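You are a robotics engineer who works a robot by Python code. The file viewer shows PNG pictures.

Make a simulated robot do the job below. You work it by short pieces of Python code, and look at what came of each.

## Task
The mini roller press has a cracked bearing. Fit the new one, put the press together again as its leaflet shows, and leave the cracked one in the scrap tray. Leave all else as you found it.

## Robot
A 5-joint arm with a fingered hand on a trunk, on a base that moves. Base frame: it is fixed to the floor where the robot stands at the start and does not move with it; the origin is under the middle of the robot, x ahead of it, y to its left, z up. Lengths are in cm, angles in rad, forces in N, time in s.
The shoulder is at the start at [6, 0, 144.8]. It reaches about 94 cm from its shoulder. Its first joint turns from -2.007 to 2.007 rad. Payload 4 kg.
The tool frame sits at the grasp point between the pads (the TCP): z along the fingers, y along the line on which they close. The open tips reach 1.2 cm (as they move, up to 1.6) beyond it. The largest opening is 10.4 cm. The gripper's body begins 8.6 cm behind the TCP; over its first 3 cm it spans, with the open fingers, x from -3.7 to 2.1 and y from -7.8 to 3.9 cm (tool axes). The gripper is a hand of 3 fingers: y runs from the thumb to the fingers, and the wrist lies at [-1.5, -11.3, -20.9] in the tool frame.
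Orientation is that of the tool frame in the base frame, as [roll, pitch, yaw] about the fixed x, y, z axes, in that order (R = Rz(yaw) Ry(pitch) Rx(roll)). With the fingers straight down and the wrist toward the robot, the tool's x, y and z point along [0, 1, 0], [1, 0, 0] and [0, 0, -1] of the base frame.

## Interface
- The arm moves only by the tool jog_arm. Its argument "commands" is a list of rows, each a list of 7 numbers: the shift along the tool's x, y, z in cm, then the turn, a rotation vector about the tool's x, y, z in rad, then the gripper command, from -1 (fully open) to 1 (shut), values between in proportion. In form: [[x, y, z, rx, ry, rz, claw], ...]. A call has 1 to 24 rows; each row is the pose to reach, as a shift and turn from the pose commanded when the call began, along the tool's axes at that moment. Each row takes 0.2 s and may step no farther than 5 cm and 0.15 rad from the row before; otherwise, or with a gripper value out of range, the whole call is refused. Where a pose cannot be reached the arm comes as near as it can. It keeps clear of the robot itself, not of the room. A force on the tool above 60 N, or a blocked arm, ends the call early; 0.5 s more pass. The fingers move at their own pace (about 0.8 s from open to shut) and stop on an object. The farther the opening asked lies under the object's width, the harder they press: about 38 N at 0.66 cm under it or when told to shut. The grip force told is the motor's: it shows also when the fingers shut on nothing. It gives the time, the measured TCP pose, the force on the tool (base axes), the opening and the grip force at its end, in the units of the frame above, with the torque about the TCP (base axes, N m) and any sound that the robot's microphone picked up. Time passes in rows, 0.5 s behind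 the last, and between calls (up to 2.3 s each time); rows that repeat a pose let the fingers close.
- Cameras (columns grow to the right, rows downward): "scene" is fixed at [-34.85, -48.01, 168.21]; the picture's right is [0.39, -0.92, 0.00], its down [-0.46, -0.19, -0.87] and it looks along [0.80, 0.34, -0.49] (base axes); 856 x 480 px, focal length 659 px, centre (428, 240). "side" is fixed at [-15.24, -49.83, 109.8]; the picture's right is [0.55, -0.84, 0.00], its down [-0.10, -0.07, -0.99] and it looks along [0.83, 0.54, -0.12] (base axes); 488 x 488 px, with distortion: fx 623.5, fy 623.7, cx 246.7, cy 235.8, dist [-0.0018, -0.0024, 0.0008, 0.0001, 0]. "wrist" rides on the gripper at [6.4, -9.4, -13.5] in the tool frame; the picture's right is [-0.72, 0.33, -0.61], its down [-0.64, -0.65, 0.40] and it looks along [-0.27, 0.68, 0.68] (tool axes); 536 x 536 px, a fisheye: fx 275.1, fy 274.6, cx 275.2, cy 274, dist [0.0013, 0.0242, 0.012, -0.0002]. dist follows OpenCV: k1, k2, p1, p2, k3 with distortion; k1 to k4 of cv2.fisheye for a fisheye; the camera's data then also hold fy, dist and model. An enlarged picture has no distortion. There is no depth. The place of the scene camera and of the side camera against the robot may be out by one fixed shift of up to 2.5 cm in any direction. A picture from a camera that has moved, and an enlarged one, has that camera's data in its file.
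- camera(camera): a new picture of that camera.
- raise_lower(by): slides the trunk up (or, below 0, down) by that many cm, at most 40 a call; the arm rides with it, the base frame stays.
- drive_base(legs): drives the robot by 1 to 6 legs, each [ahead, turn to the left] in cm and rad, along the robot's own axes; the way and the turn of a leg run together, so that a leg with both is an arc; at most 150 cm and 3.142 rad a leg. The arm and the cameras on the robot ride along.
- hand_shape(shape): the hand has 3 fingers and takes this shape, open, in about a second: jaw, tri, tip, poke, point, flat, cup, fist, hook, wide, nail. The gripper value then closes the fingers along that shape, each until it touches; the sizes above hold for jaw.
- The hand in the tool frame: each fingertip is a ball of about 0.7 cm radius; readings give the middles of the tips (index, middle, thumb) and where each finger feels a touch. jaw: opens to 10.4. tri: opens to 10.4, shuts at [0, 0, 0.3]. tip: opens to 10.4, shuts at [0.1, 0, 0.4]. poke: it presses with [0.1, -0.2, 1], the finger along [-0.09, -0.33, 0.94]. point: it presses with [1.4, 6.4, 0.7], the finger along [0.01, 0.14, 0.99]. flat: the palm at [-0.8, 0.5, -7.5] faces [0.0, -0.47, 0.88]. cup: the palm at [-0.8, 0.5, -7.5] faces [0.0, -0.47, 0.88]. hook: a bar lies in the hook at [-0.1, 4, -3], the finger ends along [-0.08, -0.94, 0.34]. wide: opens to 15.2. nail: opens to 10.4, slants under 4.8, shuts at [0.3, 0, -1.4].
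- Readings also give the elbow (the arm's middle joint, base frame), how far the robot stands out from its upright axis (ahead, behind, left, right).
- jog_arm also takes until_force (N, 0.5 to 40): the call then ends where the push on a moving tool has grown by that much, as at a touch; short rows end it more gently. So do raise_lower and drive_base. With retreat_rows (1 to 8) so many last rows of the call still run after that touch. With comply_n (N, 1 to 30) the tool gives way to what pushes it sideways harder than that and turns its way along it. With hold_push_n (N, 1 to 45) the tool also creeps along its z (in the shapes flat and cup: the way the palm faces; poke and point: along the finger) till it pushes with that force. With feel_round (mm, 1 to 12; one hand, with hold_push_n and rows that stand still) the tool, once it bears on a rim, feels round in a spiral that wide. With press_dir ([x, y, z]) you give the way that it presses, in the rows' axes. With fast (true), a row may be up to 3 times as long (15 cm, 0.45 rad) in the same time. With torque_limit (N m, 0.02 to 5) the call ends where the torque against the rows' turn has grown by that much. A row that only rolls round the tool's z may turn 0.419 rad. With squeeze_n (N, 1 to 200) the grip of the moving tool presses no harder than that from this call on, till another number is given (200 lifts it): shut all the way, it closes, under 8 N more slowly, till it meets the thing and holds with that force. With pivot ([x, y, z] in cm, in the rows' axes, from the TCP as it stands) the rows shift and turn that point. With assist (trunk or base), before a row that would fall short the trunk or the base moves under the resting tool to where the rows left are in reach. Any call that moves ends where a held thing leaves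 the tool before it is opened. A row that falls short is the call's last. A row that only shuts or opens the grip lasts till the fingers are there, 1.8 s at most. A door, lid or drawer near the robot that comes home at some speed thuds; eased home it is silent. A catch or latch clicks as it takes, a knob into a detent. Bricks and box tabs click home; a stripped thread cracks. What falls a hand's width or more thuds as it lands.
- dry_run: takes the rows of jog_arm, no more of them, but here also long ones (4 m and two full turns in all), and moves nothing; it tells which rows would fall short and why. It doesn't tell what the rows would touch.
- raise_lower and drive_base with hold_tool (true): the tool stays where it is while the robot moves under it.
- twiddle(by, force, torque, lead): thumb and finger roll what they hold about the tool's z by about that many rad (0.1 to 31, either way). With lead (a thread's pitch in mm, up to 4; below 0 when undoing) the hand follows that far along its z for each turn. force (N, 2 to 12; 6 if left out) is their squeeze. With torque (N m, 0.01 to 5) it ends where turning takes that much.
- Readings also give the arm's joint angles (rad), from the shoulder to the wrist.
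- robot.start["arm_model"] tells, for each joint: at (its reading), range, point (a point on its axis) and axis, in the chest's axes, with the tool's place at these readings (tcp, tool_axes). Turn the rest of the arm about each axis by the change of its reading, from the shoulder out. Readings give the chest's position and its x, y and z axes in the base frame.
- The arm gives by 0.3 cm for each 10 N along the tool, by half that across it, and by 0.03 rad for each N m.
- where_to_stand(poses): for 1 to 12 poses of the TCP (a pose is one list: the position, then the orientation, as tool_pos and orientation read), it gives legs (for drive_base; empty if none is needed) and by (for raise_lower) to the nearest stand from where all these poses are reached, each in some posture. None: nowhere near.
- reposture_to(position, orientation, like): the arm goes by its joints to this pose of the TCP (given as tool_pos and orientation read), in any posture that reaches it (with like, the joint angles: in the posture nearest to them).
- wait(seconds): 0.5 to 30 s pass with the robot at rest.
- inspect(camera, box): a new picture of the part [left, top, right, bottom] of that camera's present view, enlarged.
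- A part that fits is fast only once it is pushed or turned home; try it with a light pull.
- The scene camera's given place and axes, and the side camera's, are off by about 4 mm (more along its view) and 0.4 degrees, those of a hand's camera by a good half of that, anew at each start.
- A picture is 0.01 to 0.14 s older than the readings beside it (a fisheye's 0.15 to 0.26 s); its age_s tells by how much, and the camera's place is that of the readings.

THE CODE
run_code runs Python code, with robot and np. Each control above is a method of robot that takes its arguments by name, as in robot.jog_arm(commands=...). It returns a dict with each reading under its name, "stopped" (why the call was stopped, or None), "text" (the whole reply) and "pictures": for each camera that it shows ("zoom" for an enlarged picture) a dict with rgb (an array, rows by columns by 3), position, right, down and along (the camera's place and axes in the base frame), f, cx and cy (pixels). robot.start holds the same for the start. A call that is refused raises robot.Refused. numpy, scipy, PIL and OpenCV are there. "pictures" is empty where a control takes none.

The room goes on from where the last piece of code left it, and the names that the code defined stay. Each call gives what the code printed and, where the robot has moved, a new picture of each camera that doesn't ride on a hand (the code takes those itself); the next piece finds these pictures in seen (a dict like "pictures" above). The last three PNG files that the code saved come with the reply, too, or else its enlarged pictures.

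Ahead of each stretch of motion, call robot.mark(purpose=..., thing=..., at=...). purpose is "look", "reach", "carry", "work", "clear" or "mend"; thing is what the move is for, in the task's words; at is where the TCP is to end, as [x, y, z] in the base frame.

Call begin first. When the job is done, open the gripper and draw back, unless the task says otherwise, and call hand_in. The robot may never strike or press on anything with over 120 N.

Request:
begin()

```text
The code runs in /workdir/runs/start0.
clock: 0.0
tool_pos: [13.59, 27.49, 95.55]
orientation: [2.642, -0.052, 2.79]
contact_force: [-0.2, 0.2, 0.2]
wrist_torque: [0.0, -0.02, -0.03]
finger_gap: 10.38
finger_force: 0.2
shape: jaw
fingertips: [[0.59, 5.83, 0.24], [-1.11, 5.98, 0.39], [0.0, -6.0, 0.23]]
joint angles: [-1.239, 1.763, 0.0, 2.232, 0.0, -1.997, 0.058]
elbow: [16.45, 30.6, 134.68]
trunk travel left (down, up): [-96.1, 2.9]
robot x, y, heading: [-0.03, 0.07, 0.001]
stands out: [28.6, 28.6, 39.0, 32.6]
chest position: [0.08, 0.09, 144.74]
chest axes: [[1.0, 0.0, 0.0], [0.0, 1.0, -0.0002], [0.0, 0.0002, 1.0]]
at 0 s; pictures: scene, side
```

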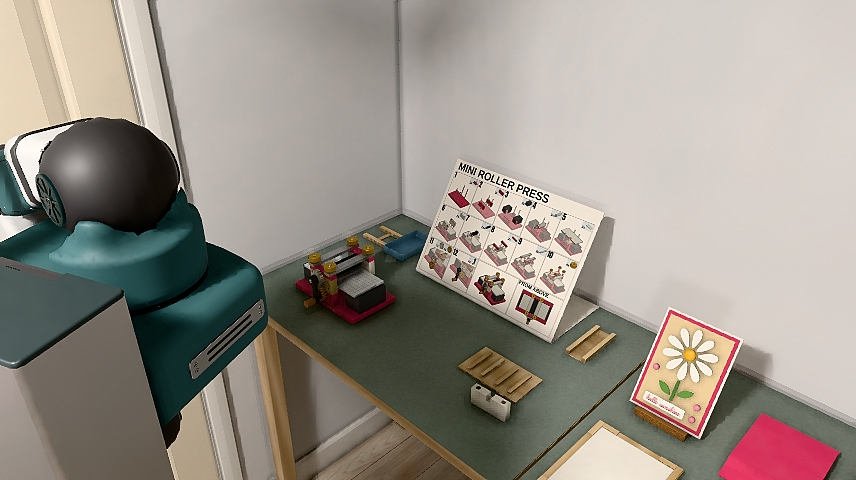

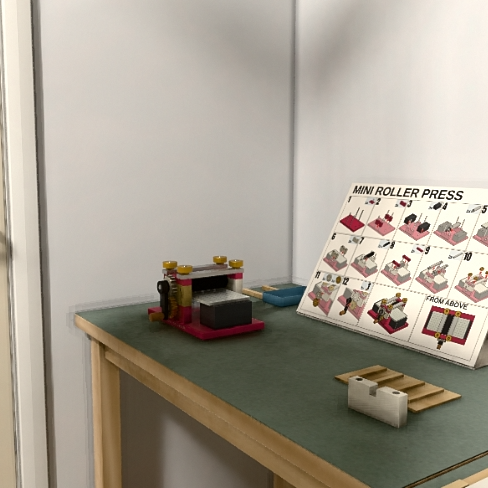

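```python
from PIL import Image
import json
print(robot.start.keys())
print(robot.start['arm_model'])
for k,v in robot.start['pictures'].items():
    print(k,{a:b for a,b in v.items() if a!='rgb'})
def zoom(cam,box,name):
    r=robot.inspect(camera=cam,box=box)
    p=r['pictures']['zoom']
    Image.fromarray(p['rgb']).save(name+'.png')
    print(name,p['rgb'].shape,{a:b for a,b in p.items() if a!='rgb'})
    return p
z1=zoom('scene',[410,150,610,350],'a1')
z2=zoom('side',[290,175,488,373],'a2')
z3=zoom('scene',[285,215,435,335],'a3')
```

```text
dict_keys(['stopped', 'text', 'clock', 'tool_pos', 'orientation', 'contact_force', 'wrist_torque', 'finger_gap', 'finger_force', 'shape', 'fingertips', 'joint angles', 'elbow', 'trunk travel left (down, up)', 'robot x, y, heading', 'stands out', 'chest position', 'chest axes', 'pictures', 'arm_model'])
{'at': [-1.23988, 1.76261, 0.0, 2.23158, 0.0, -1.99666, 0.0569], 'range': [[-1.95477, 1.95477], [-0.31416, 2.70526], [0.0, 0.0], [0.03491, 2.56563], [0.0, 0.0], [-2.00713, 2.00713], [-3.00197, 3.00197]], 'point': [[6.0, -0.03, -9.99], [6.0, -0.03, 0.01], [9.25, 9.42, -1.93], [16.59, 30.81, -10.13], [14.61, 25.05, -20.41], [8.72, 7.88, -36.28], [10.79, 13.91, -39.18]], 'axis': [[0.0, 0.0002, -1.0], [-0.9458, 0.3249, 0.0001], [0.0, 0.0, 0.0], [-0.9458, 0.3249, 0.0001], [0.0, 0.0, 0.0], [-0.9458, 0.3249, 0.0001], [0.2957, 0.861, -0.4138]], 'slides': [False, False, False, False, False, False, False], 'tcp': [13.6, 27.36, -49.15], 'tool_axes': [[-0.9366, 0.3466, 0.0518], [0.3282, 0.8154, 0.4768], [0.123, 0.4636, -0.8775]]}
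scene {'position': array([-34.85, -48.01, 168.21]), 'right': array([ 0.388 , -0.9217,  0.    ]), 'down': array([-0.4555, -0.1917, -0.8694]), 'along': array([ 0.8013,  0.3373, -0.4942]), 'f': 659.4, 'cx': 428.0, 'cy': 240.0, 'age_s': 0.107}
wrist {'position': array([  2.85,  15.62, 103.35]), 'right': array([ 0.7046, -0.2676,  0.6572]), 'down': array([ 0.4362, -0.567 , -0.6986]), 'along': array([ 0.5596,  0.779 , -0.2828]), 'f': 275.1, 'cx': 275.2, 'cy': 274.0, 'fy': 274.6, 'dist': array([ 0.0013,  0.0242,  0.012 , -0.0002]), 'model': 'fisheye', 'age_s': 0.226}
side {'position': array([-15.24, -49.83, 109.8 ]), 'right': array([ 0.5479, -0.8366,  0.    ]), 'down': array([-0.1023, -0.067 , -0.9925]), 'along': array([ 0.8303,  0.5438, -0.1223]), 'f': 623.5, 'cx': 246.7, 'cy': 235.8, 'fy': 623.7, 'dist': array([-0.0018, -0.0024,  0.0008,  0.0001,  0.    ]), 'model': 'radial', 'age_s': 0.094}
a1 (480, 856, 3) {'position': array([-34.85, -48.01, 168.21]), 'right': array([ 0.388 , -0.9217,  0.    ]), 'down': array([-0.4555, -0.1917, -0.8694]), 'along': array([ 0.8013,  0.3373, -0.4942]), 'f': 1582.5, 'cx': 231.2, 'cy': 216.0, 'age_s': 0.107}
a2 (488, 488, 3) {'position': array([-15.24, -49.83, 109.8 ]), 'right': array([ 0.5479, -0.8366,  0.    ]), 'down': array([-0.1023, -0.067 , -0.9925]), 'along': array([ 0.8303,  0.5438, -0.1223]), 'f': 1535.5, 'cx': -106.6, 'cy': 150.1, 'age_s': 0.094}
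a3 (480, 856, 3) {'position': array([-34.85, -48.01, 168.21]), 'right': array([ 0.388 , -0.9217,  0.    ]), 'down': array([-0.4555, -0.1917, -0.8694]), 'along': array([ 0.8013,  0.3373, -0.4942]), 'f': 2637.6, 'cx': 700.0, 'cy': 100.0, 'age_s': 0.107}
at 0 s; pictures: a1.png, a2.png, a3.png
```

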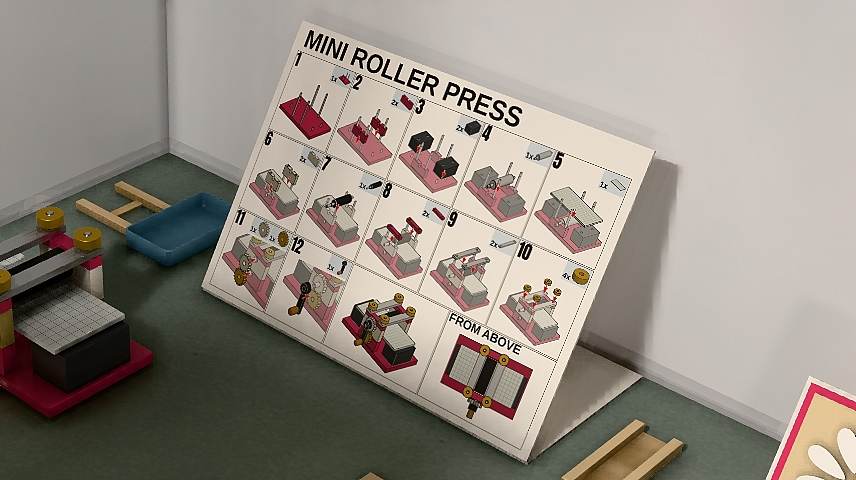

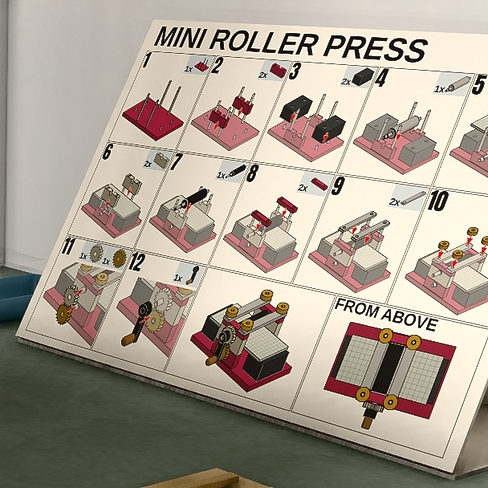

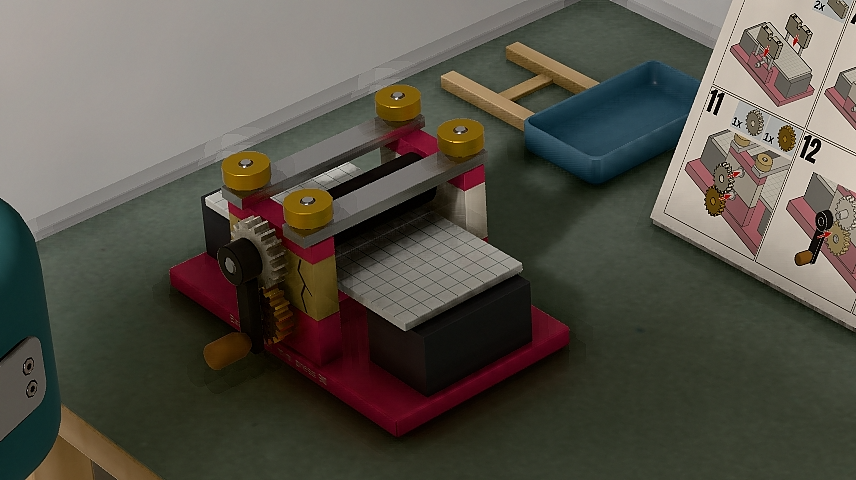

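```python
z=zoom('side',[325,195,407,277],'a1')
z=zoom('side',[400,200,488,288],'a2')
z=zoom('side',[300,250,382,332],'a3')
```

```text
a1 (488, 488, 3) {'position': array([-15.24, -49.83, 109.8 ]), 'right': array([ 0.5479, -0.8366,  0.    ]), 'down': array([-0.1023, -0.067 , -0.9925]), 'along': array([ 0.8303,  0.5438, -0.1223]), 'f': 3708.0, 'cx': -465.7, 'cy': 242.9, 'age_s': 0.094}
a2 (488, 488, 3) {'position': array([-15.24, -49.83, 109.8 ]), 'right': array([ 0.5479, -0.8366,  0.    ]), 'down': array([-0.1023, -0.067 , -0.9925]), 'along': array([ 0.8303,  0.5438, -0.1223]), 'f': 3454.5, 'cx': -849.6, 'cy': 199.0, 'age_s': 0.094}
a3 (488, 488, 3) {'position': array([-15.24, -49.83, 109.8 ]), 'right': array([ 0.5479, -0.8366,  0.    ]), 'down': array([-0.1023, -0.067 , -0.9925]), 'along': array([ 0.8303,  0.5438, -0.1223]), 'f': 3708.0, 'cx': -317.0, 'cy': -83.9, 'age_s': 0.094}
at 0 s; pictures: a1.png, a2.png, a3.png
```

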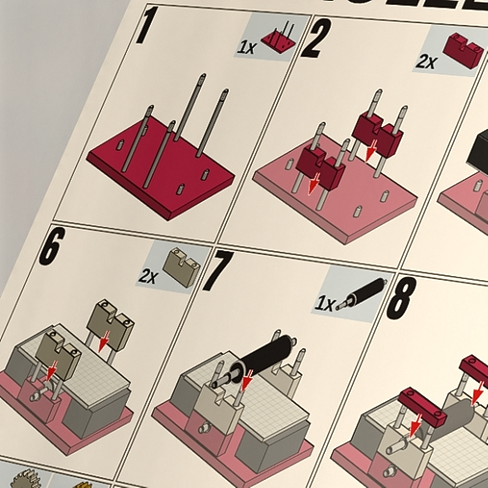

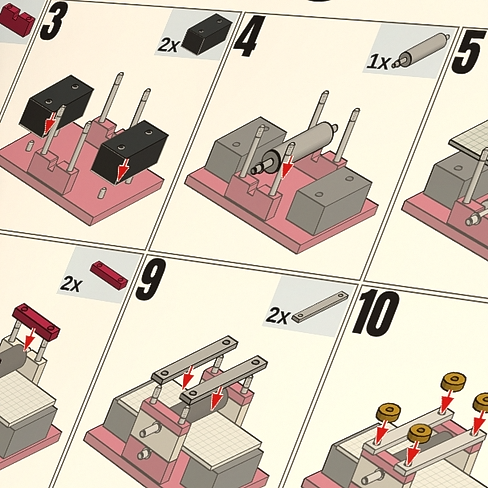

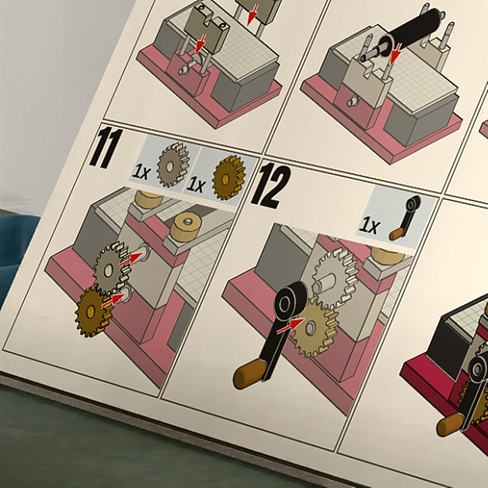

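```python
z=zoom('side',[360,275,442,357],'a1')
z=zoom('side',[406,240,488,322],'a2')
z=zoom('side',[406,285,488,367],'a3')
```

```text
a1 (488, 488, 3) {'position': array([-15.24, -49.83, 109.8 ]), 'right': array([ 0.5479, -0.8366,  0.    ]), 'down': array([-0.1023, -0.067 , -0.9925]), 'along': array([ 0.8303,  0.5438, -0.1223]), 'f': 3708.0, 'cx': -673.7, 'cy': -232.6, 'age_s': 0.094}
a2 (488, 488, 3) {'position': array([-15.24, -49.83, 109.8 ]), 'right': array([ 0.5479, -0.8366,  0.    ]), 'down': array([-0.1023, -0.067 , -0.9925]), 'along': array([ 0.8303,  0.5438, -0.1223]), 'f': 3708.0, 'cx': -947.3, 'cy': -24.5, 'age_s': 0.094}
a3 (488, 488, 3) {'position': array([-15.24, -49.83, 109.8 ]), 'right': array([ 0.5479, -0.8366,  0.    ]), 'down': array([-0.1023, -0.067 , -0.9925]), 'along': array([ 0.8303,  0.5438, -0.1223]), 'f': 3708.0, 'cx': -947.3, 'cy': -291.9, 'age_s': 0.094}
at 0 s; pictures: a1.png, a2.png, a3.png
```

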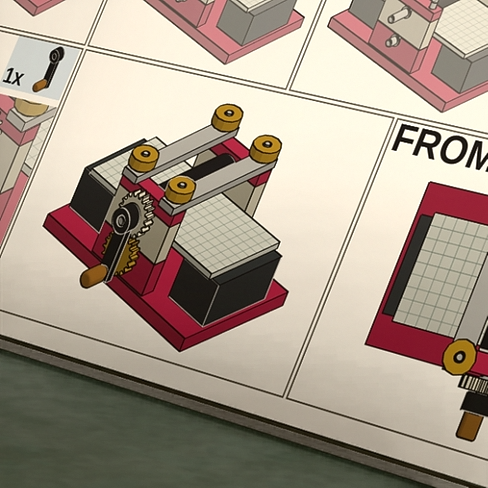

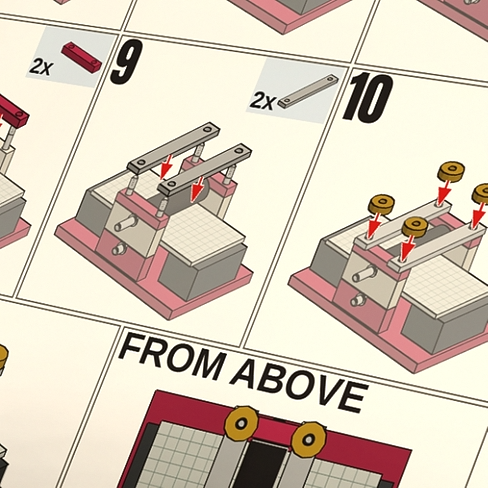

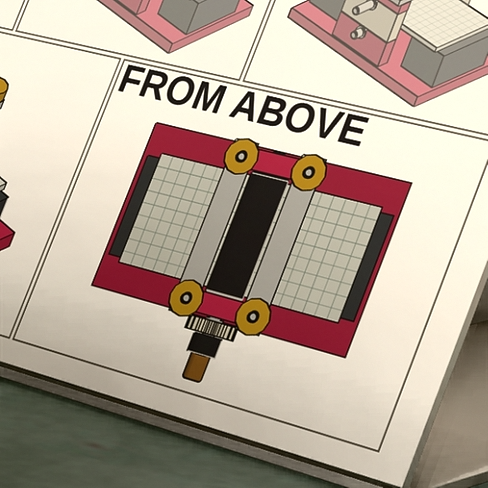

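```python
z=zoom('side',[140,235,275,350],'a1')
z=zoom('side',[325,330,475,450],'a2')
z=zoom('scene',[445,315,625,435],'a3')
```

```text
a1 (488, 488, 3) {'position': array([-15.24, -49.83, 109.8 ]), 'right': array([ 0.5479, -0.8366,  0.    ]), 'down': array([-0.1023, -0.067 , -0.9925]), 'along': array([ 0.8303,  0.5438, -0.1223]), 'f': 2253.8, 'cx': 385.7, 'cy': 39.2, 'age_s': 0.094}
a2 (488, 488, 3) {'position': array([-15.24, -49.83, 109.8 ]), 'right': array([ 0.5479, -0.8366,  0.    ]), 'down': array([-0.1023, -0.067 , -0.9925]), 'along': array([ 0.8303,  0.5438, -0.1223]), 'f': 2028.7, 'cx': -254.9, 'cy': -257.3, 'age_s': 0.094}
a3 (480, 856, 3) {'position': array([-34.85, -48.01, 168.21]), 'right': array([ 0.388 , -0.9217,  0.    ]), 'down': array([-0.4555, -0.1917, -0.8694]), 'along': array([ 0.8013,  0.3373, -0.4942]), 'f': 2637.6, 'cx': 0.0, 'cy': -300.0, 'age_s': 0.107}
at 0 s; pictures: a1.png, a2.png, a3.png
```

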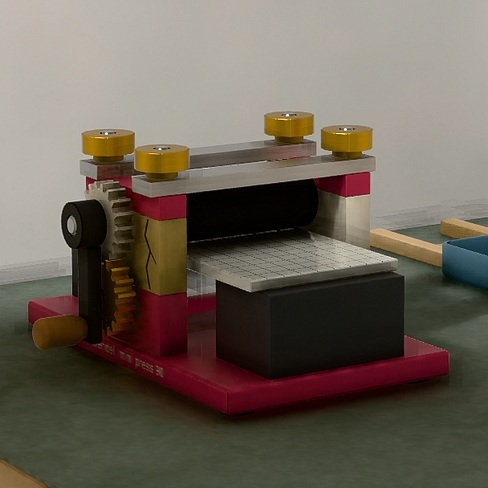

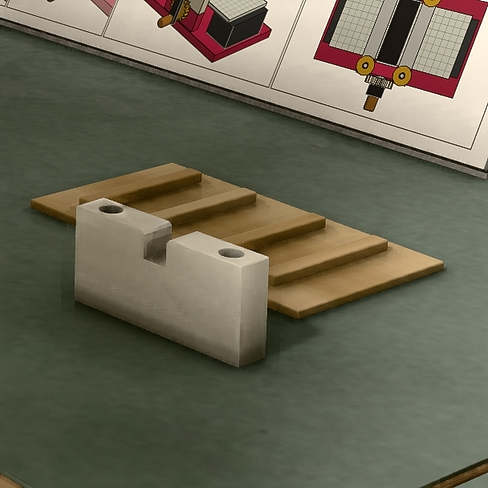

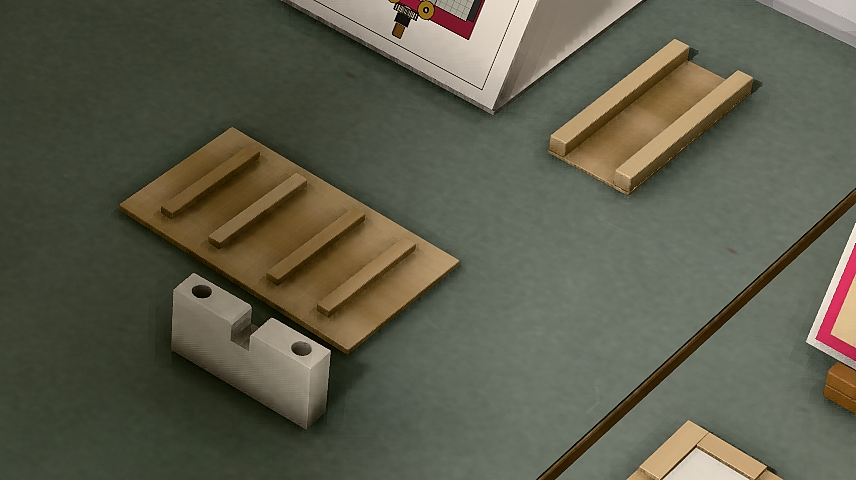

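```python
import cv2
def ray(p,u,v):
    if p.get('model')=='fisheye':
        K=np.array([[p['f'],0,p['cx']],[0,p['fy'],p['cy']],[0,0,1]])
        n=cv2.fisheye.undistortPoints(np.array([[[u,v]]],float),K,np.array(p['dist'],float))[0,0]
    elif p.get('model')=='radial':
        K=np.array([[p['f'],0,p['cx']],[0,p['fy'],p['cy']],[0,0,1]])
        n=cv2.undistortPoints(np.array([[[u,v]]],float),K,np.array(p['dist'],float))[0,0]
    else:
        n=[(u-p['cx'])/p['f'],(v-p['cy'])/p.get('fy',p['f'])]
    d=np.array(p['right'])*n[0]+np.array(p['down'])*n[1]+np.array(p['along'])
    return np.array(p['position'],float),d/np.linalg.norm(d)
def tri(*obs):
    A=np.zeros((3,3));b=np.zeros(3);rs=[]
    for p,u,v in obs:
        o,d=ray(p,u,v);M=np.eye(3)-np.outer(d,d);A+=M;b+=M@o;rs.append((o,M))
    X=np.linalg.solve(A,b)
    return X,[round(float(np.linalg.norm(M@(X-o))),3) for o,M in rs]
def onz(p,u,v,z):
    o,d=ray(p,u,v);return o+d*(z-o[2])/d[2]
def proj(p,X):
    X=np.atleast_2d(np.array(X,float))-np.array(p['position'])
    c=np.stack([X@np.array(p['right']),X@np.array(p['down']),X@np.array(p['along'])],1)
    if p.get('model')=='fisheye':
        r=np.hypot(c[:,0],c[:,1]);th=np.arctan2(r,c[:,2]);k=p['dist']
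        td=th*(1+k[0]*th**2+k[1]*th**4+k[2]*th**6+k[3]*th**8)
        return np.stack([p['f']*td*c[:,0]/r+p['cx'],p['fy']*td*c[:,1]/r+p['cy']],1)
    return np.stack([p['f']*c[:,0]/c[:,2]+p['cx'],p.get('fy',p['f'])*c[:,1]/c[:,2]+p['cy']],1)
def zq(cam,box):
    return robot.inspect(camera=cam,box=box)['pictures']['zoom']
sc=z3
sd=zq('side',[140,235,275,350])
sd2=zq('side',[325,330,475,450]); sc2=zq('scene',[445,315,625,435])
np.set_printoptions(precision=2,suppress=True,linewidth=160)
for n,a,b in [('nutNL',(246,163),(108,131)),('nutNR',(308,201),(161,147)),('nutFL',(398,95),(289,113)),('nutFR',(460,130),(346,127)),('base NR top',(397,424),(228,393)),('base FR top',(569,326),(449,351)),('base NL top',(170,268),(28,302)),('shaft end',(230,265),(71,224)),('bed NR',(407,325),(250,283)),('bed FR',(522,263),(397,260))]:
    print(n,*tri((sc,*a),(sd,*b)))
for n,a,b in [('hole L',(202,291),(111,209)),('hole R',(301,348),(231,253)),('bot corner',(307,429),(238,367)),('top corner',(311,363),(241,267)),('top corner2',(330,349),(268,257)),('topL',(174,289),(77,204)),('board1',(120,206),(31,200)),('board2',(348,349),(298,311)),('board3',(459,261),(443,262)),('board4',(232,127),(172,163))]:
    print(n,*tri((sc2,*a),(sd2,*b)))
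S=robot.start['pictures']['scene'];D=robot.start['pictures']['side']
Image.fromarray(robot.start['pictures']['wrist']['rgb']).save('w.png')
z=zoom('scene',[295,228,395,308],'a1')
z=zoom('side',[140,250,222,332],'a2')
```

```text
nutNL [74.12 26.02 90.64] [0.026, 0.026]
nutNR [71.94 20.7  90.61] [0.039, 0.039]
nutFL [84.54 21.85 90.59] [0.03, 0.03]
nutFR [82.28 16.52 90.59] [0.026, 0.026]
base NR top [67.99 13.61 79.98] [0.035, 0.035]
base FR top [80.43  8.92 79.95] [0.04, 0.04]
base NL top [76.52 33.95 79.98] [0.092, 0.092]
shaft end [69.81 24.86 86.58] [0.047, 0.047]
bed NR [70.72 14.22 84.73] [0.094, 0.094]
bed FR [78.95 11.11 84.7 ] [0.055, 0.055]
hole L [ 56.18 -20.06  82.16] [0.005, 0.005]
hole R [ 54.4  -25.52  82.12] [0.012, 0.012]
bot corner [ 53.29 -26.33  78.36] [0.024, 0.024]
top corner [ 53.84 -26.14  81.9 ] [0.026, 0.026]
top corner2 [ 54.9  -26.74  82.06] [0.002, 0.002]
topL [ 55.69 -18.84  82.27] [0.006, 0.006]
board1 [ 64.14 -12.99  78.76] [0.028, 0.028]
board2 [ 58.83 -26.69  78.62] [0.004, 0.004]
board3 [ 66.98 -30.05  78.63] [0.003, 0.003]
board4 [ 72.57 -16.23  78.66] [0.017, 0.017]
a1 (480, 856, 3) {'position': array([-34.85, -48.01, 168.21]), 'right': array([ 0.39, -0.92,  0.  ]), 'down': array([-0.46, -0.19, -0.87]), 'along': array([ 0.8 ,  0.34, -0.49]), 'f': 3956.4, 'cx': 926.0, 'cy': 72.0, 'age_s': 0.107}
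a2 (488, 488, 3) {'position': array([-15.24, -49.83, 109.8 ]), 'right': array([ 0.55, -0.84,  0.  ]), 'down': array([-0.1 , -0.07, -0.99]), 'along': array([ 0.83,  0.54, -0.12]), 'f': 3708.0, 'cx': 634.6, 'cy': -84.1, 'age_s': 0.094}
at 0 s; pictures: w.png, a1.png, a2.png
```

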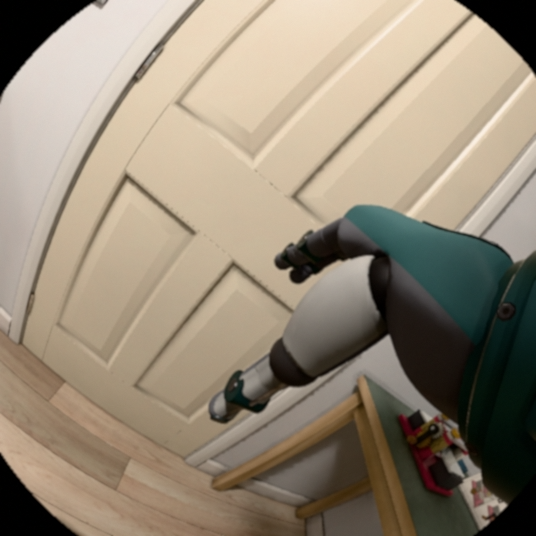

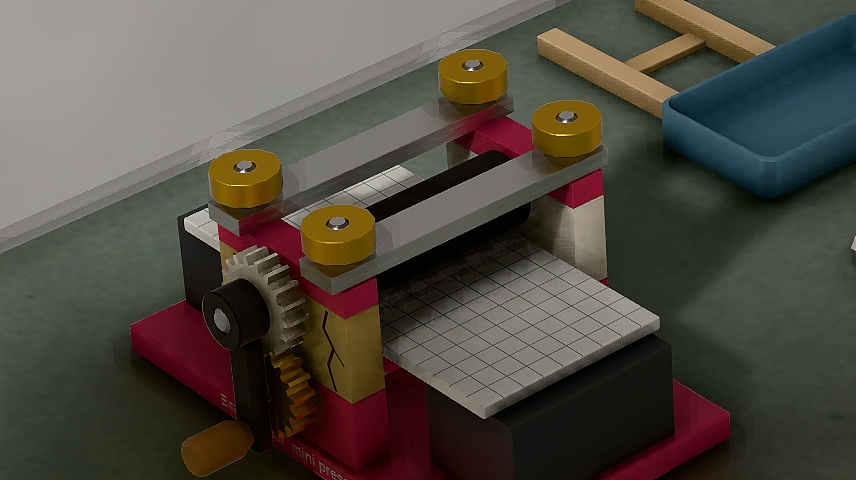

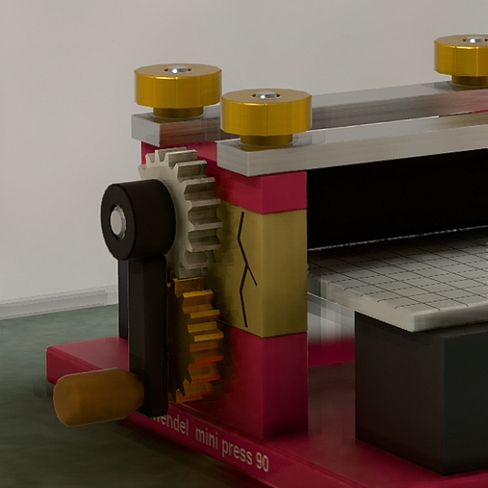

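```python
zt=78.3
for n,uv in [('table front a',(300,345)),('table front b',(480,478)),('table back-left corner',(402,214)),('table left edge',(264,277)),('back edge',(655,335)),('back edge2',(856,428)),('seam a',(516,480)),('seam b',(645,361)),('leaflet L',(417,271)),('leaflet R',(552,343)),('leaflet backR',(599,306)),('card stand a',(634,414)),('card stand b',(684,442)),('frame',(601,421))]:
    print(n,onz(S,*uv,zt))
for n,uv in [('table corner',(76,314)),('front',(370,484))]:
    print(n,onz(D,*uv,zt))
zs=zoom('scene',[352,205,452,275],'a1')
zd=zoom('side',[232,255,314,337],'a2')
for uv in [(551,152),(628,192),(752,84),(688,50)]: print('cradle',onz(sc2,*uv,zt+0.2))
zc=zoom('scene',[545,310,645,375],'a3')
```

```text
table front a [58.02 21.02 78.3 ]
table front b [ 39.43 -26.26  78.3 ]
table back-left corner [122.32  26.51  78.3 ]
table left edge [77.62 44.02 78.3 ]
back edge [ 91.32 -49.12  78.3 ]
back edge2 [ 77.01 -86.25  78.3 ]
seam a [ 41.38 -31.98  78.3 ]
seam b [ 81.42 -48.17  78.3 ]
leaflet L [95.11  9.74 78.3 ]
leaflet R [ 79.77 -28.88  78.3 ]
leaflet backR [ 97.62 -35.78  78.3 ]
card stand a [ 64.84 -48.16  78.3 ]
card stand b [ 61.19 -57.38  78.3 ]
frame [ 60.61 -42.75  78.3 ]
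table corner [70.   47.79 78.3 ]
front [ 39.47 -28.4   78.3 ]
a1 (480, 856, 3) {'position': array([-34.85, -48.01, 168.21]), 'right': array([ 0.39, -0.92,  0.  ]), 'down': array([-0.46, -0.19, -0.87]), 'along': array([ 0.8 ,  0.34, -0.49]), 'f': 4521.6, 'cx': 606.3, 'cy': 240.0, 'age_s': 0.107}
a2 (488, 488, 3) {'position': array([-15.24, -49.83, 109.8 ]), 'right': array([ 0.55, -0.84,  0.  ]), 'down': array([-0.1 , -0.07, -0.99]), 'along': array([ 0.83,  0.54, -0.12]), 'f': 3708.0, 'cx': 87.5, 'cy': -113.8, 'age_s': 0.094}
cradle [ 77.33 -32.4   78.5 ]
cradle [ 75.68 -36.79  78.5 ]
cradle [ 87.35 -41.27  78.5 ]
cradle [ 89.08 -37.5   78.5 ]
a3 (480, 856, 3) {'position': array([-34.85, -48.01, 168.21]), 'right': array([ 0.39, -0.92,  0.  ]), 'down': array([-0.46, -0.19, -0.87]), 'along': array([ 0.8 ,  0.34, -0.49]), 'f': 4869.4, 'cx': -805.2, 'cy': -516.9, 'age_s': 0.107}
at 0 s; pictures: a1.png, a2.png, a3.png
```

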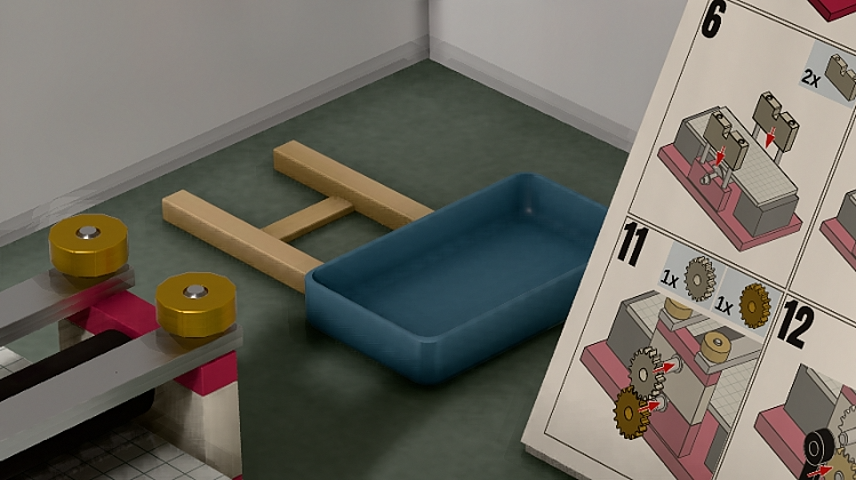

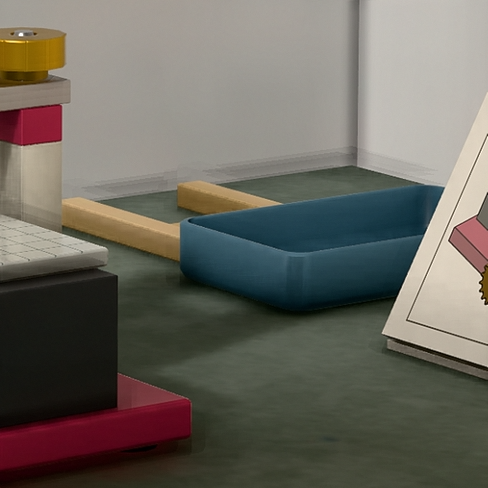

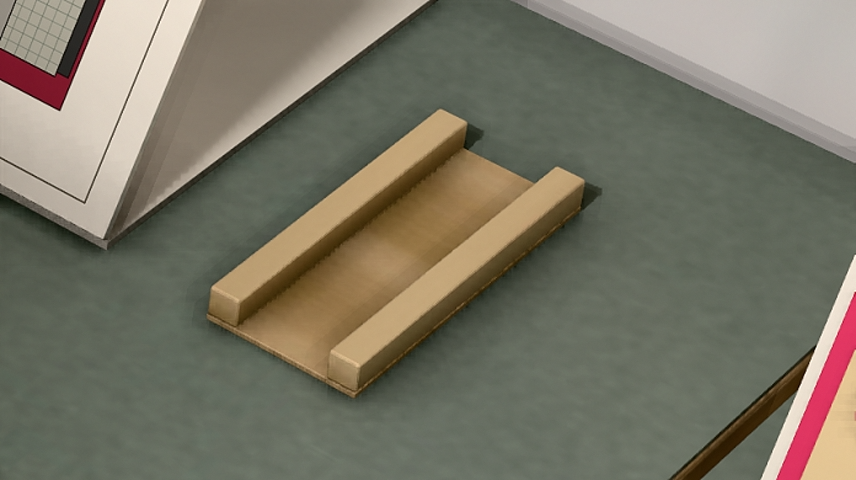

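```python
zw=zoom('wrist',[385,405,475,495],'a1')
zr=zoom('scene',[0,100,320,480],'a2')
zw2=zoom('wrist',[170,336,400,536],'a3')
```

```text
a1 (536, 536, 3) {'position': array([  2.85,  15.62, 103.35]), 'right': array([ 0.7 , -0.27,  0.66]), 'down': array([ 0.44, -0.57, -0.7 ]), 'along': array([ 0.56,  0.78, -0.28]), 'f': 751.8, 'cx': -331.3, 'cy': -410.8, 'age_s': 0.226}
a2 (480, 856, 3) {'position': array([-34.85, -48.01, 168.21]), 'right': array([ 0.39, -0.92,  0.  ]), 'down': array([-0.46, -0.19, -0.87]), 'along': array([ 0.8 ,  0.34, -0.49]), 'f': 832.9, 'cx': 540.6, 'cy': 176.8, 'age_s': 0.107}
a3 (536, 536, 3) {'position': array([  2.85,  15.62, 103.35]), 'right': array([ 0.7 , -0.27,  0.66]), 'down': array([ 0.44, -0.57, -0.7 ]), 'along': array([ 0.56,  0.78, -0.28]), 'f': 424.7, 'cx': 241.7, 'cy': -90.2, 'age_s': 0.226}
at 0 s; pictures: a1.png, a2.png, a3.png
```

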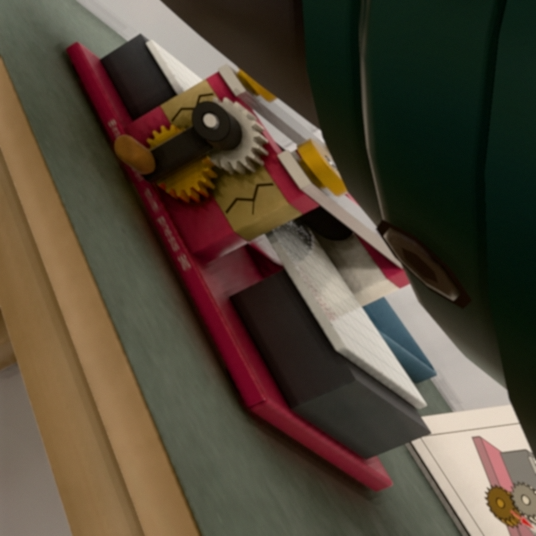

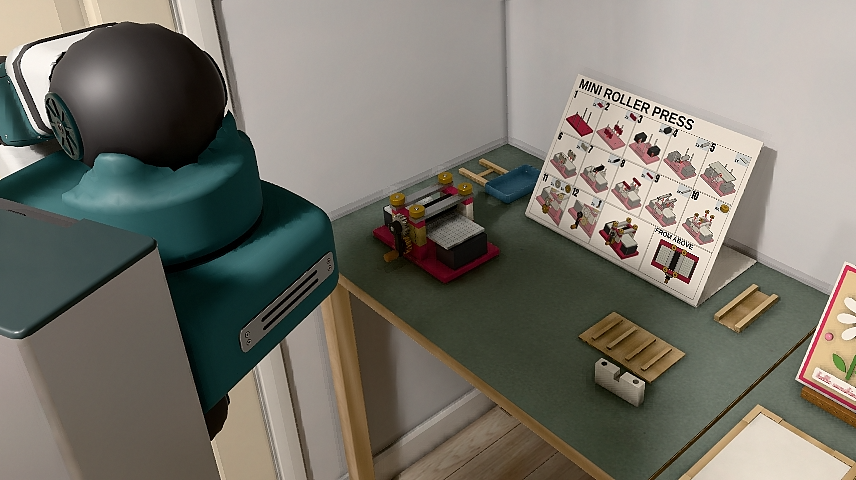

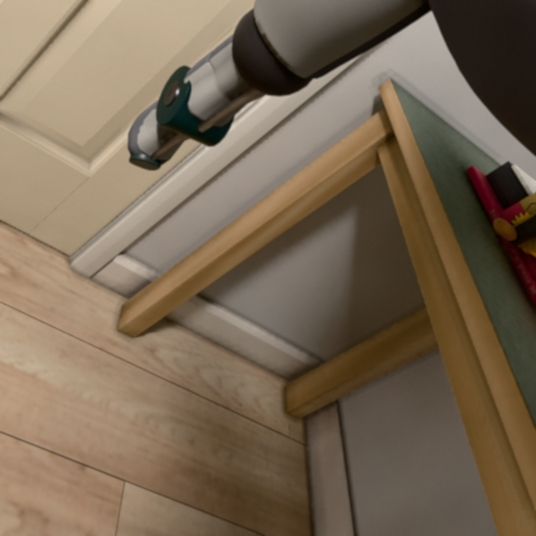

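```python
from scipy.optimize import least_squares
from scipy.spatial.transform import Rotation as Rot
P=np.array([[67.99,13.61,79.98],[80.43,8.92,79.95],[76.52,33.95,79.98],[69.81,24.86,86.58],[78.95,11.11,84.7]])
U=np.array([[263,402],[391,484],[79,42],[210,120],[427,403]])
print(proj(zw,P))
def res(s):
    r=(proj(zw,P+s)-U).ravel()/2
    r2=(proj(zr,np.array([6.05,0.07,144.75])-s)[0]-[137,103])/6
    return np.r_[r,r2]
o=least_squares(res,[0,0,0]);print(o.x,o.fun)
SH=o.x
a=np.radians(-21.7)
RT=np.array([[np.cos(a),-np.sin(a),0],[np.sin(a),np.cos(a),0],[0,0,1]])
def T(X): return np.array(X)@RT      # base -> table axes
def B(X): return np.array(X)@RT.T
for n,uv in [('leg foot front-left',(118,329)),('leg foot front-right',(134,337)),('back leg',(286,412)),('back leg r',(299,419)),('wall corner',(305,415)),('door frame foot',(70,268)),('frame2',(90,278)),('skirt',(130,297)),('skirt2',(283,377))]:
    print(n,T(onz(zw2,*uv,0)))
print('corner',T(onz(zw2,391,80,78.3+SH[2])), 'edge',T(onz(zw2,535,430,78.3+SH[2])))
print(T(np.array([58.02,21.02,78.3])+SH),T(np.array([41.38,-31.98,78.3])+SH))
# column
for y in (-6,-8,-10,-12):
    out=[]
    for uv in [(156,243),(20,337),(222,478),(335,245),(240,352),(334,252)]:
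        o_,d_=ray(zr,*uv);o_=o_+SH;out.append((o_+d_*(y-o_[1])/d_[1]).round(1))
    print(y,out)
```

```text
[[231.74 420.44]
 [357.84 494.92]
 [ 51.71  49.96]
 [181.24 132.14]
 [390.39 416.18]]
[ 1.27 -0.08  1.79] [ 2.28  1.87 -0.18 -1.46 -1.46 -0.51  0.75  0.31 -1.79 -0.28  0.69  0.07]
leg foot front-left [51.88 65.87  0.  ]
leg foot front-right [56.02 65.8  -0.  ]
back leg [99.96 65.21  0.  ]
back leg r [104.14  65.06   0.  ]
wall corner [106.31  66.2    0.  ]
door frame foot [37.38 71.67  0.  ]
frame2 [42.5  71.65  0.  ]
skirt [53.09 71.79  0.  ]
skirt2 [99.62 71.01  0.  ]
corner [48.98 70.84 80.09] edge [48.02 32.25 80.09]
[47.34 41.38 80.09] [ 51.48 -14.02  80.09]
-6 [array([ -0.6,  -6. , 138.3]), array([-11. ,  -6. , 138.2]), array([ -0.5,  -6. , 115.2]), array([ 17.6,  -6. , 126.7]), array([  4.2,  -6. , 124.7]), array([ 17.3,  -6. , 126.1])]
-8 [array([ -2.2,  -8. , 139.8]), array([-12. ,  -8. , 139.8]), array([ -2. ,  -8. , 117.8]), array([ 15.2,  -8. , 128.7]), array([  2.4,  -8. , 126.9]), array([ 14.9,  -8. , 128.2])]
-10 [array([ -3.7, -10. , 141.3]), array([-13.1, -10. , 141.3]), array([ -3.6, -10. , 120.4]), array([ 12.8, -10. , 130.8]), array([  0.6, -10. , 129. ]), array([ 12.5, -10. , 130.2])]
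-12 [array([ -5.3, -12. , 142.8]), array([-14.2, -12. , 142.8]), array([ -5.2, -12. , 123. ]), array([ 10.3, -12. , 132.8]), array([ -1.2, -12. , 131.2]), array([ 10.1, -12. , 132.3])]
at 0 s; pictures: none, as the robot has not moved
```

```python
AM=robot.start['arm_model']
TA=np.array(AM['tool_axes']).T
uu,_,vv=np.linalg.svd(TA);TA=uu@vv
r_t=TA.T@np.array(AM['axis'][6]); r_t/=np.linalg.norm(r_t)
w_t=TA.T@(np.array(AM['point'][5])-np.array(AM['tcp']))
print('roll axis',r_t.round(4),'wrist',w_t.round(3))
ex=np.array([1,0,0.]);ey=ex-r_t*(ex@r_t);ey/=np.linalg.norm(ey);C=np.array([r_t,ey,np.cross(r_t,ey)])
def Rz(a):return Rot.from_rotvec([0,0,a]).as_matrix()
def Ry(a):return Rot.from_rotvec([0,a,0]).as_matrix()
def Rx(a):return Rot.from_rotvec([a,0,0]).as_matrix()
class St: pass
st=St()
def rpy(o): return Rot.from_euler('xyz',o).as_matrix()
def take(r):
    st.r=r; st.mp=np.array(r['tool_pos'],float); st.mR=rpy(r['orientation'])
    st.chest=np.array(r['chest position'],float); st.cax=np.array(r['chest axes'],float).T
def set_sh():
    st.sh=st.chest+st.cax@np.array([6.0,0,0])
take(robot.start);set_sh();st.p=st.mp.copy();st.R=st.mR.copy();st.g=-1.0
def Rof(p,al,ro,sh=None):
    sh=st.sh if sh is None else sh
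    M=Ry(al)@Rx(ro)@C; d=np.array(p)[:2]-sh[:2]
    psi=np.arctan2(d[1],d[0])+np.arcsin((M@w_t)[1]/np.hypot(*d))
    return Rz(psi)@M
def angs(R):
    psi,al,ro=Rot.from_matrix(R@C.T).as_euler('ZYX');return psi,al,ro
print(angs(st.R),Rot.from_matrix(Rof(st.p,*angs(st.R)[1:])@st.R.T).as_rotvec().round(4))
def solve_ar(p,fn,x0=(0.9,0.),sh=None):
    o=least_squares(lambda x:fn(Rof(p,x[0],x[1],sh)),x0,xtol=1e-12,ftol=1e-12);return o.x
AV=solve_ar([60,0,90],lambda R:R[:2,2]);print('vertical',AV)
def gv(gap): return float(np.clip(1-2*gap/10.4,-1,1))
def rows_of(poses):
    out=[]
    for p,R,g in poses:
        out.append([*map(float,st.R.T@(np.array(p)-st.p)),*map(float,Rot.from_matrix(st.R.T@R).as_rotvec()),float(g)])
    return out
def cyl(p):
    d=np.array(p)-st.sh;return np.array([np.hypot(d[0],d[1]),np.arctan2(d[1],d[0]),p[2]])
def uncyl(c): return np.array([st.sh[0]+c[0]*np.cos(c[1]),st.sh[1]+c[0]*np.sin(c[1]),c[2]])
c0=cyl(st.p);_,a0,r0=angs(st.R);print(c0)
c1=np.array([34,np.radians(-5),111.]);c2=np.array([43.3,np.radians(-82),128.])
def swing(ca,cb,aa,ab,n,g):
    out=[]
    for s in np.linspace(0,1,n+1)[1:]:
        s=0.5*s+0.5*(3*s*s-2*s**3)
        p=uncyl(ca+(cb-ca)*s);ar=np.array(aa)+(np.array(ab)-np.array(aa))*s
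        out.append((p,Rof(p,*ar),g))
    return out
ps=swing(c0,c1,(a0,r0),AV,15,-1)
rw=rows_of(ps)
print(robot.dry_run(commands=rw)['text'])
ps2=swing(c1,c2,AV,AV,16,-1)
print(robot.dry_run(commands=rows_of(ps[1::2]+ps2))['text'])
```

```text
roll axis [0.  0.6 0.8] wrist [ -1.51 -11.35 -20.92]
(np.float64(1.2428002463419836), np.float64(0.4247933329002078), np.float64(0.05709898489717635)) [-0.  0.  0.]
vertical [0.93 0.  ]
[28.41  1.3  95.55]
would fall short: row 1, 2, 3, 4, 5, 6, 7, 8, 9, 10, 11, 12, 13, 14, 15 (row 1: the arm would meet the robot's body; short by 0.8 cm and 0.017 rad; the last pose is in reach with the trunk moved by -70.0 cm; with assist the robot looks for a place from which the rows are in reach)
fingertips at the last pose, as now bent (base frame): [[45.7, -3.2, 110.8], [45.6, -4.9, 110.7], [34.0, -2.2, 110.9]]
would fall short: row 1, 2, 3, 4, 5, 6, 7, 8, 9, 10, 11, 12, 13, 14, 15, 16, 17, 18, 19, 20, 21, 22, 23 (row 1: the arm would meet the robot's body; short by 3.0 cm and 0.105 rad; another posture of the arm reaches the last pose; with assist the robot looks for a place from which the rows are in reach)
fingertips at the last pose, as now bent (base frame): [[13.1, -48.5, 127.9], [11.4, -48.8, 127.8], [11.3, -37.0, 128.0]]
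at 0 s; pictures: scene, side
```

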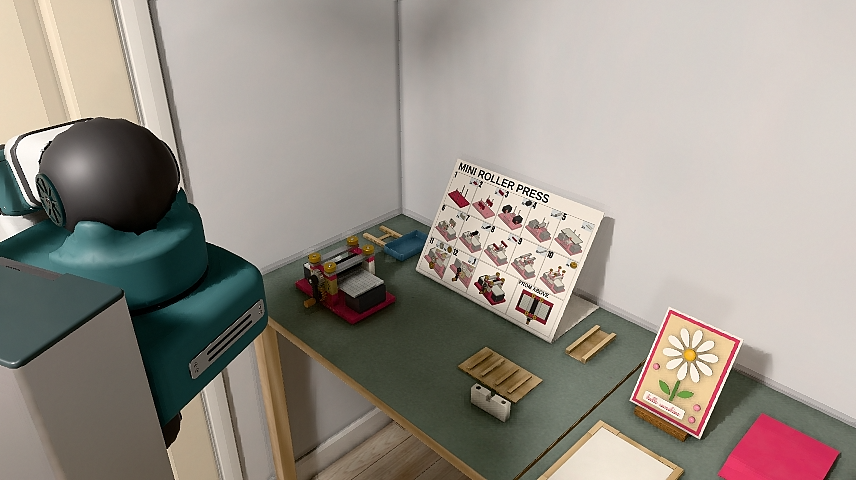

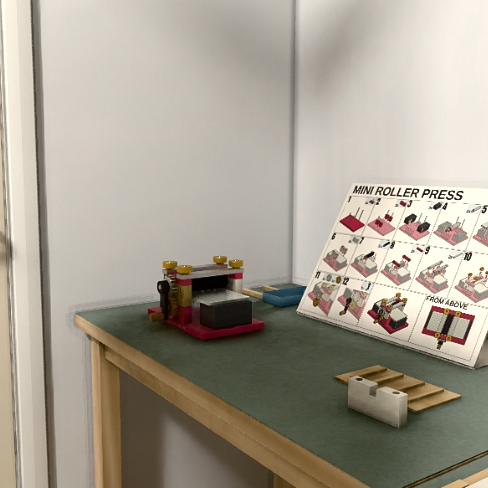

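```python
def curve(keys,n,ease=0.5):
    # keys: array of [r,az,z,pitch,roll,g]; Bezier through control points
    K=np.array(keys,float);from math import comb
    m=len(K)-1;t=np.linspace(0,1,400)
    Q=sum(np.outer(comb(m,i)*t**i*(1-t)**(m-i),K[i]) for i in range(m+1))
    Pp=np.array([uncyl(q[:3]) for q in Q])
    ds=np.maximum(np.linalg.norm(np.diff(Pp,axis=0),axis=1)/5,np.linalg.norm(np.diff(Q[:,[1,3,4]],axis=0),axis=1)/0.15)
    L=np.r_[0,np.cumsum(ds)];out=[]
    for s in np.linspace(0,1,n+1)[1:]:
        s=(1-ease)*s+ease*(3*s*s-2*s**3)
        q=np.array([np.interp(s*L[-1],L,Q[:,j]) for j in range(6)]);p=uncyl(q[:3])
        out.append((p,Rof(p,q[3],q[4]),q[5]))
    return out,L[-1]
for rr in (40,43):
    ps,L=curve([[*c0,a0,r0,-1],[rr+2,c0[1],c0[2],a0+0.2,r0,-1],[rr,np.radians(40),103,*AV,-1],[rr,np.radians(-5),111,*AV,-1]],18)
    print(L,robot.dry_run(commands=rows_of(ps))['text'])
    ps2,L=curve([[rr,np.radians(-5),111,*AV,-1],[*c2,*AV,-1]],15)
    print(L,robot.dry_run(commands=rows_of(ps[1::2]+ps2))['text'])
```

```text
12.432927476505832 would fall short: row 3, 4, 5, 6, 7, 8, 9, 10, 11, 12, 13, 14, 15, 16, 17, 18 (row 3: the arm would meet the robot's body; short by 3.0 cm and 0.07 rad; another posture of the arm reaches the last pose; with assist the robot looks for a place from which the rows are in reach)
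fingertips at the last pose, as now bent (base frame): [[51.7, -3.7, 110.8], [51.6, -5.4, 110.7], [40.0, -2.8, 110.9]]
11.718484805454523 would fall short: row 1, 2, 3, 4, 5, 6, 7, 8, 9, 10, 11, 12, 13, 14, 15, 16, 17, 18, 19, 20, 21, 22, 23, 24 (row 1: the arm would meet the robot's body; short by 1.3 cm and 0.017 rad; another posture of the arm reaches the last pose; with assist the robot looks for a place from which the rows are in reach)
fingertips at the last pose, as now bent (base frame): [[13.1, -48.5, 127.9], [11.4, -48.8, 127.8], [11.3, -37.0, 128.0]]
13.502100001148984 every row is in reach
fingertips at the last pose, as now bent (base frame): [[54.7, -4.0, 110.8], [54.6, -5.7, 110.7], [43.0, -3.1, 110.9]]
12.086128749451577 would fall short: row 2, 3, 4, 5, 6, 7, 8, 9, 10, 11, 12, 13, 14, 15, 16, 17, 18, 19, 20, 21, 22, 23, 24 (row 2: the arm would meet the robot's body; short by 4.9 cm and 0.105 rad; another posture of the arm reaches the last pose; with assist the robot looks for a place from which the rows are in reach)
fingertips at the last pose, as now bent (base frame): [[13.1, -48.5, 127.9], [11.4, -48.8, 127.8], [11.3, -37.0, 128.0]]
at 0 s; pictures: scene, side
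```

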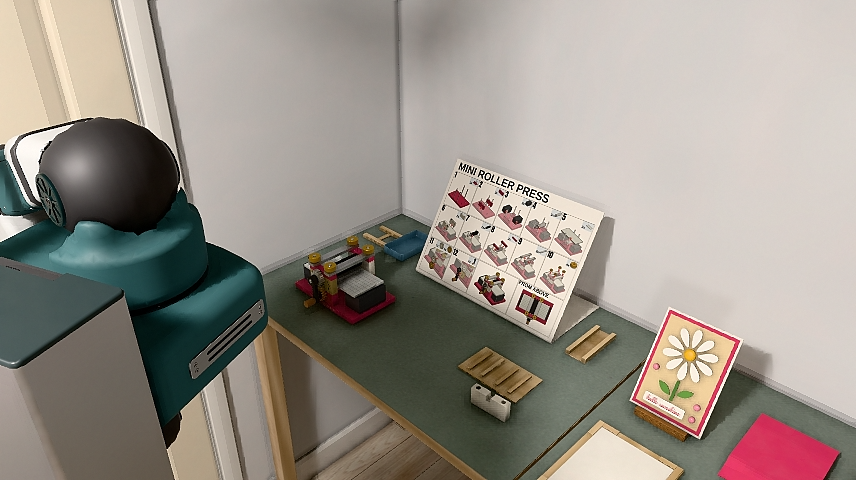

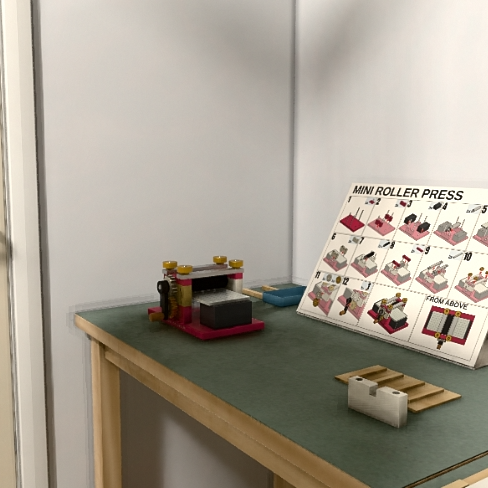

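```python
LOG=[]
def rep(r,tag=''):
    e=st.mp-st.p; er=Rot.from_matrix(st.mR@st.R.T).as_rotvec()
    print(tag,'t',r['clock'],'stop',r['stopped'],'| T',T(st.mp).round(2),'err',T(e).round(2),(er*1000).round(0),'| F',T(r['contact_force']).round(1),'M',T(r['wrist_torque']).round(2),'gap',r['finger_gap'],'ff',r['finger_force'])
    for l in r['text'].split('\n'):
        if not any(l.startswith(k) for k in ['clock','tool_pos','orientation','contact_force','wrist_torque','finger_gap','finger_force','shape','fingertips','joint angles','elbow','trunk travel','robot x','stands out','chest']): print('   ',l)
def run(ps,tag='',**kw):
    r=robot.jog_arm(commands=rows_of(ps),**kw);take(r)
    if r['stopped'] or any(k in kw for k in ('hold_push_n','comply_n')):
        st.p=st.mp.copy();st.R=st.mR.copy()
    else: st.p=np.array(ps[-1][0],float);st.R=ps[-1][1].copy()
    st.g=ps[-1][2];LOG.append((tag,st.p.copy(),st.R.copy(),st.mp.copy(),st.mR.copy(),r['joint angles']));rep(r,tag);return r
def wpic(name=None):
    p=robot.camera(camera='wrist')['pictures']['wrist']
    if name: Image.fromarray(p['rgb']).save(name+'.png')
    return p
robot.mark(purpose='reach',thing='thumb nut',at=[73.2,20.6,92.4])
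ps,L=curve([[*c0,a0,r0,-1],[48,c0[1],c0[2],a0+0.15,r0,-1],[44,np.radians(40),103,*AV,-1],[43.3,np.radians(-25),114,*AV,-1]],21)
d=robot.dry_run(commands=rows_of(ps))['text'];print(L,d)
if 'every row' in d:
    r=run(ps,'swing1');print(r['text'])
    W0=wpic('w')
```

```text
17.102364885581416 every row is in reach
fingertips at the last pose, as now bent (base frame): [[50.6, -20.5, 113.8], [50.0, -22.0, 113.7], [40.0, -15.7, 113.9]]
Traceback (most recent call last):
  File "code11", line 22, in <module>
    r=run(ps,'swing1');print(r['text'])
  File "code11", line 9, in run
    r=robot.jog_arm(commands=rows_of(ps),**kw);take(r)
Refused: row 10 steps farther than a row can; nothing moved
at 0 s; pictures: scene, side
```

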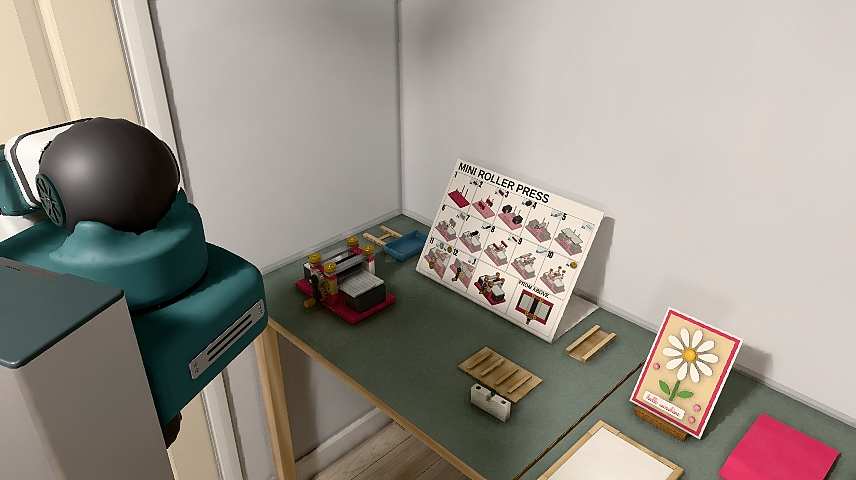

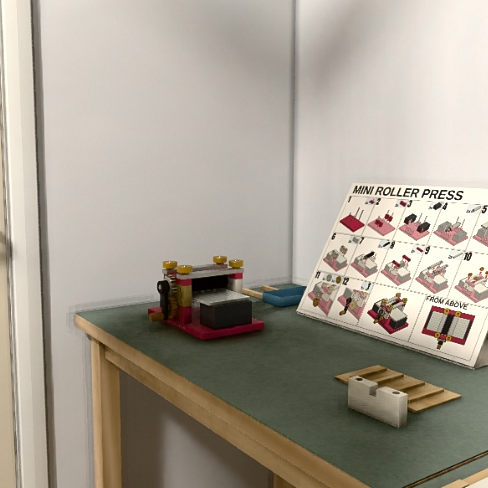

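```python
ps,L=curve([[*c0,a0,r0,-1],[48,c0[1],c0[2],a0+0.15,r0,-1],[44,np.radians(40),103,*AV,-1],[43.3,np.radians(-25),114,*AV,-1]],23)
r=run(ps,'swing1');print(r['text'])
W0=wpic('w')
```

```text
swing1 t 5.1 stop None | T [ 48.82  -0.43 113.98] err [-0.03 -0.27 -0.02] [-4. -3.  1.] | F [ 0.2 -0.2 -0.8] M [-0.01 -0.01 -0.01] gap 10.39 ff 0.0
    joints allow a turn about the tool's z of: [0.0, 0.0]
clock: 5.1
tool_pos: [45.2, -18.45, 113.98]
orientation: [3.137, 0.002, 1.1]
contact_force: [0.1, -0.3, -0.8]
wrist_torque: [-0.01, -0.01, -0.01]
finger_gap: 10.39
finger_force: 0.0
shape: jaw
fingertips: [[0.59, 5.83, 0.24], [-1.11, 5.98, 0.39], [0.0, -6.0, 0.23]]
joint angles: [0.471, 0.646, 0.0, 2.36, 0.0, -0.513, -0.002]
elbow: [26.93, -10.56, 169.63]
joints allow a turn about the tool's z of: [0.0, 0.0]
trunk travel left (down, up): [-96.1, 2.9]
robot x, y, heading: [-0.03, 0.07, 0.001]
stands out: [52.0, 28.6, 32.6, 32.6]
chest position: [0.08, 0.06, 144.74]
chest axes: [[1.0, 0.0, 0.0], [0.0, 1.0, 0.0], [0.0, 0.0, 1.0]]
at 5 s; pictures: scene, side, w.png
```

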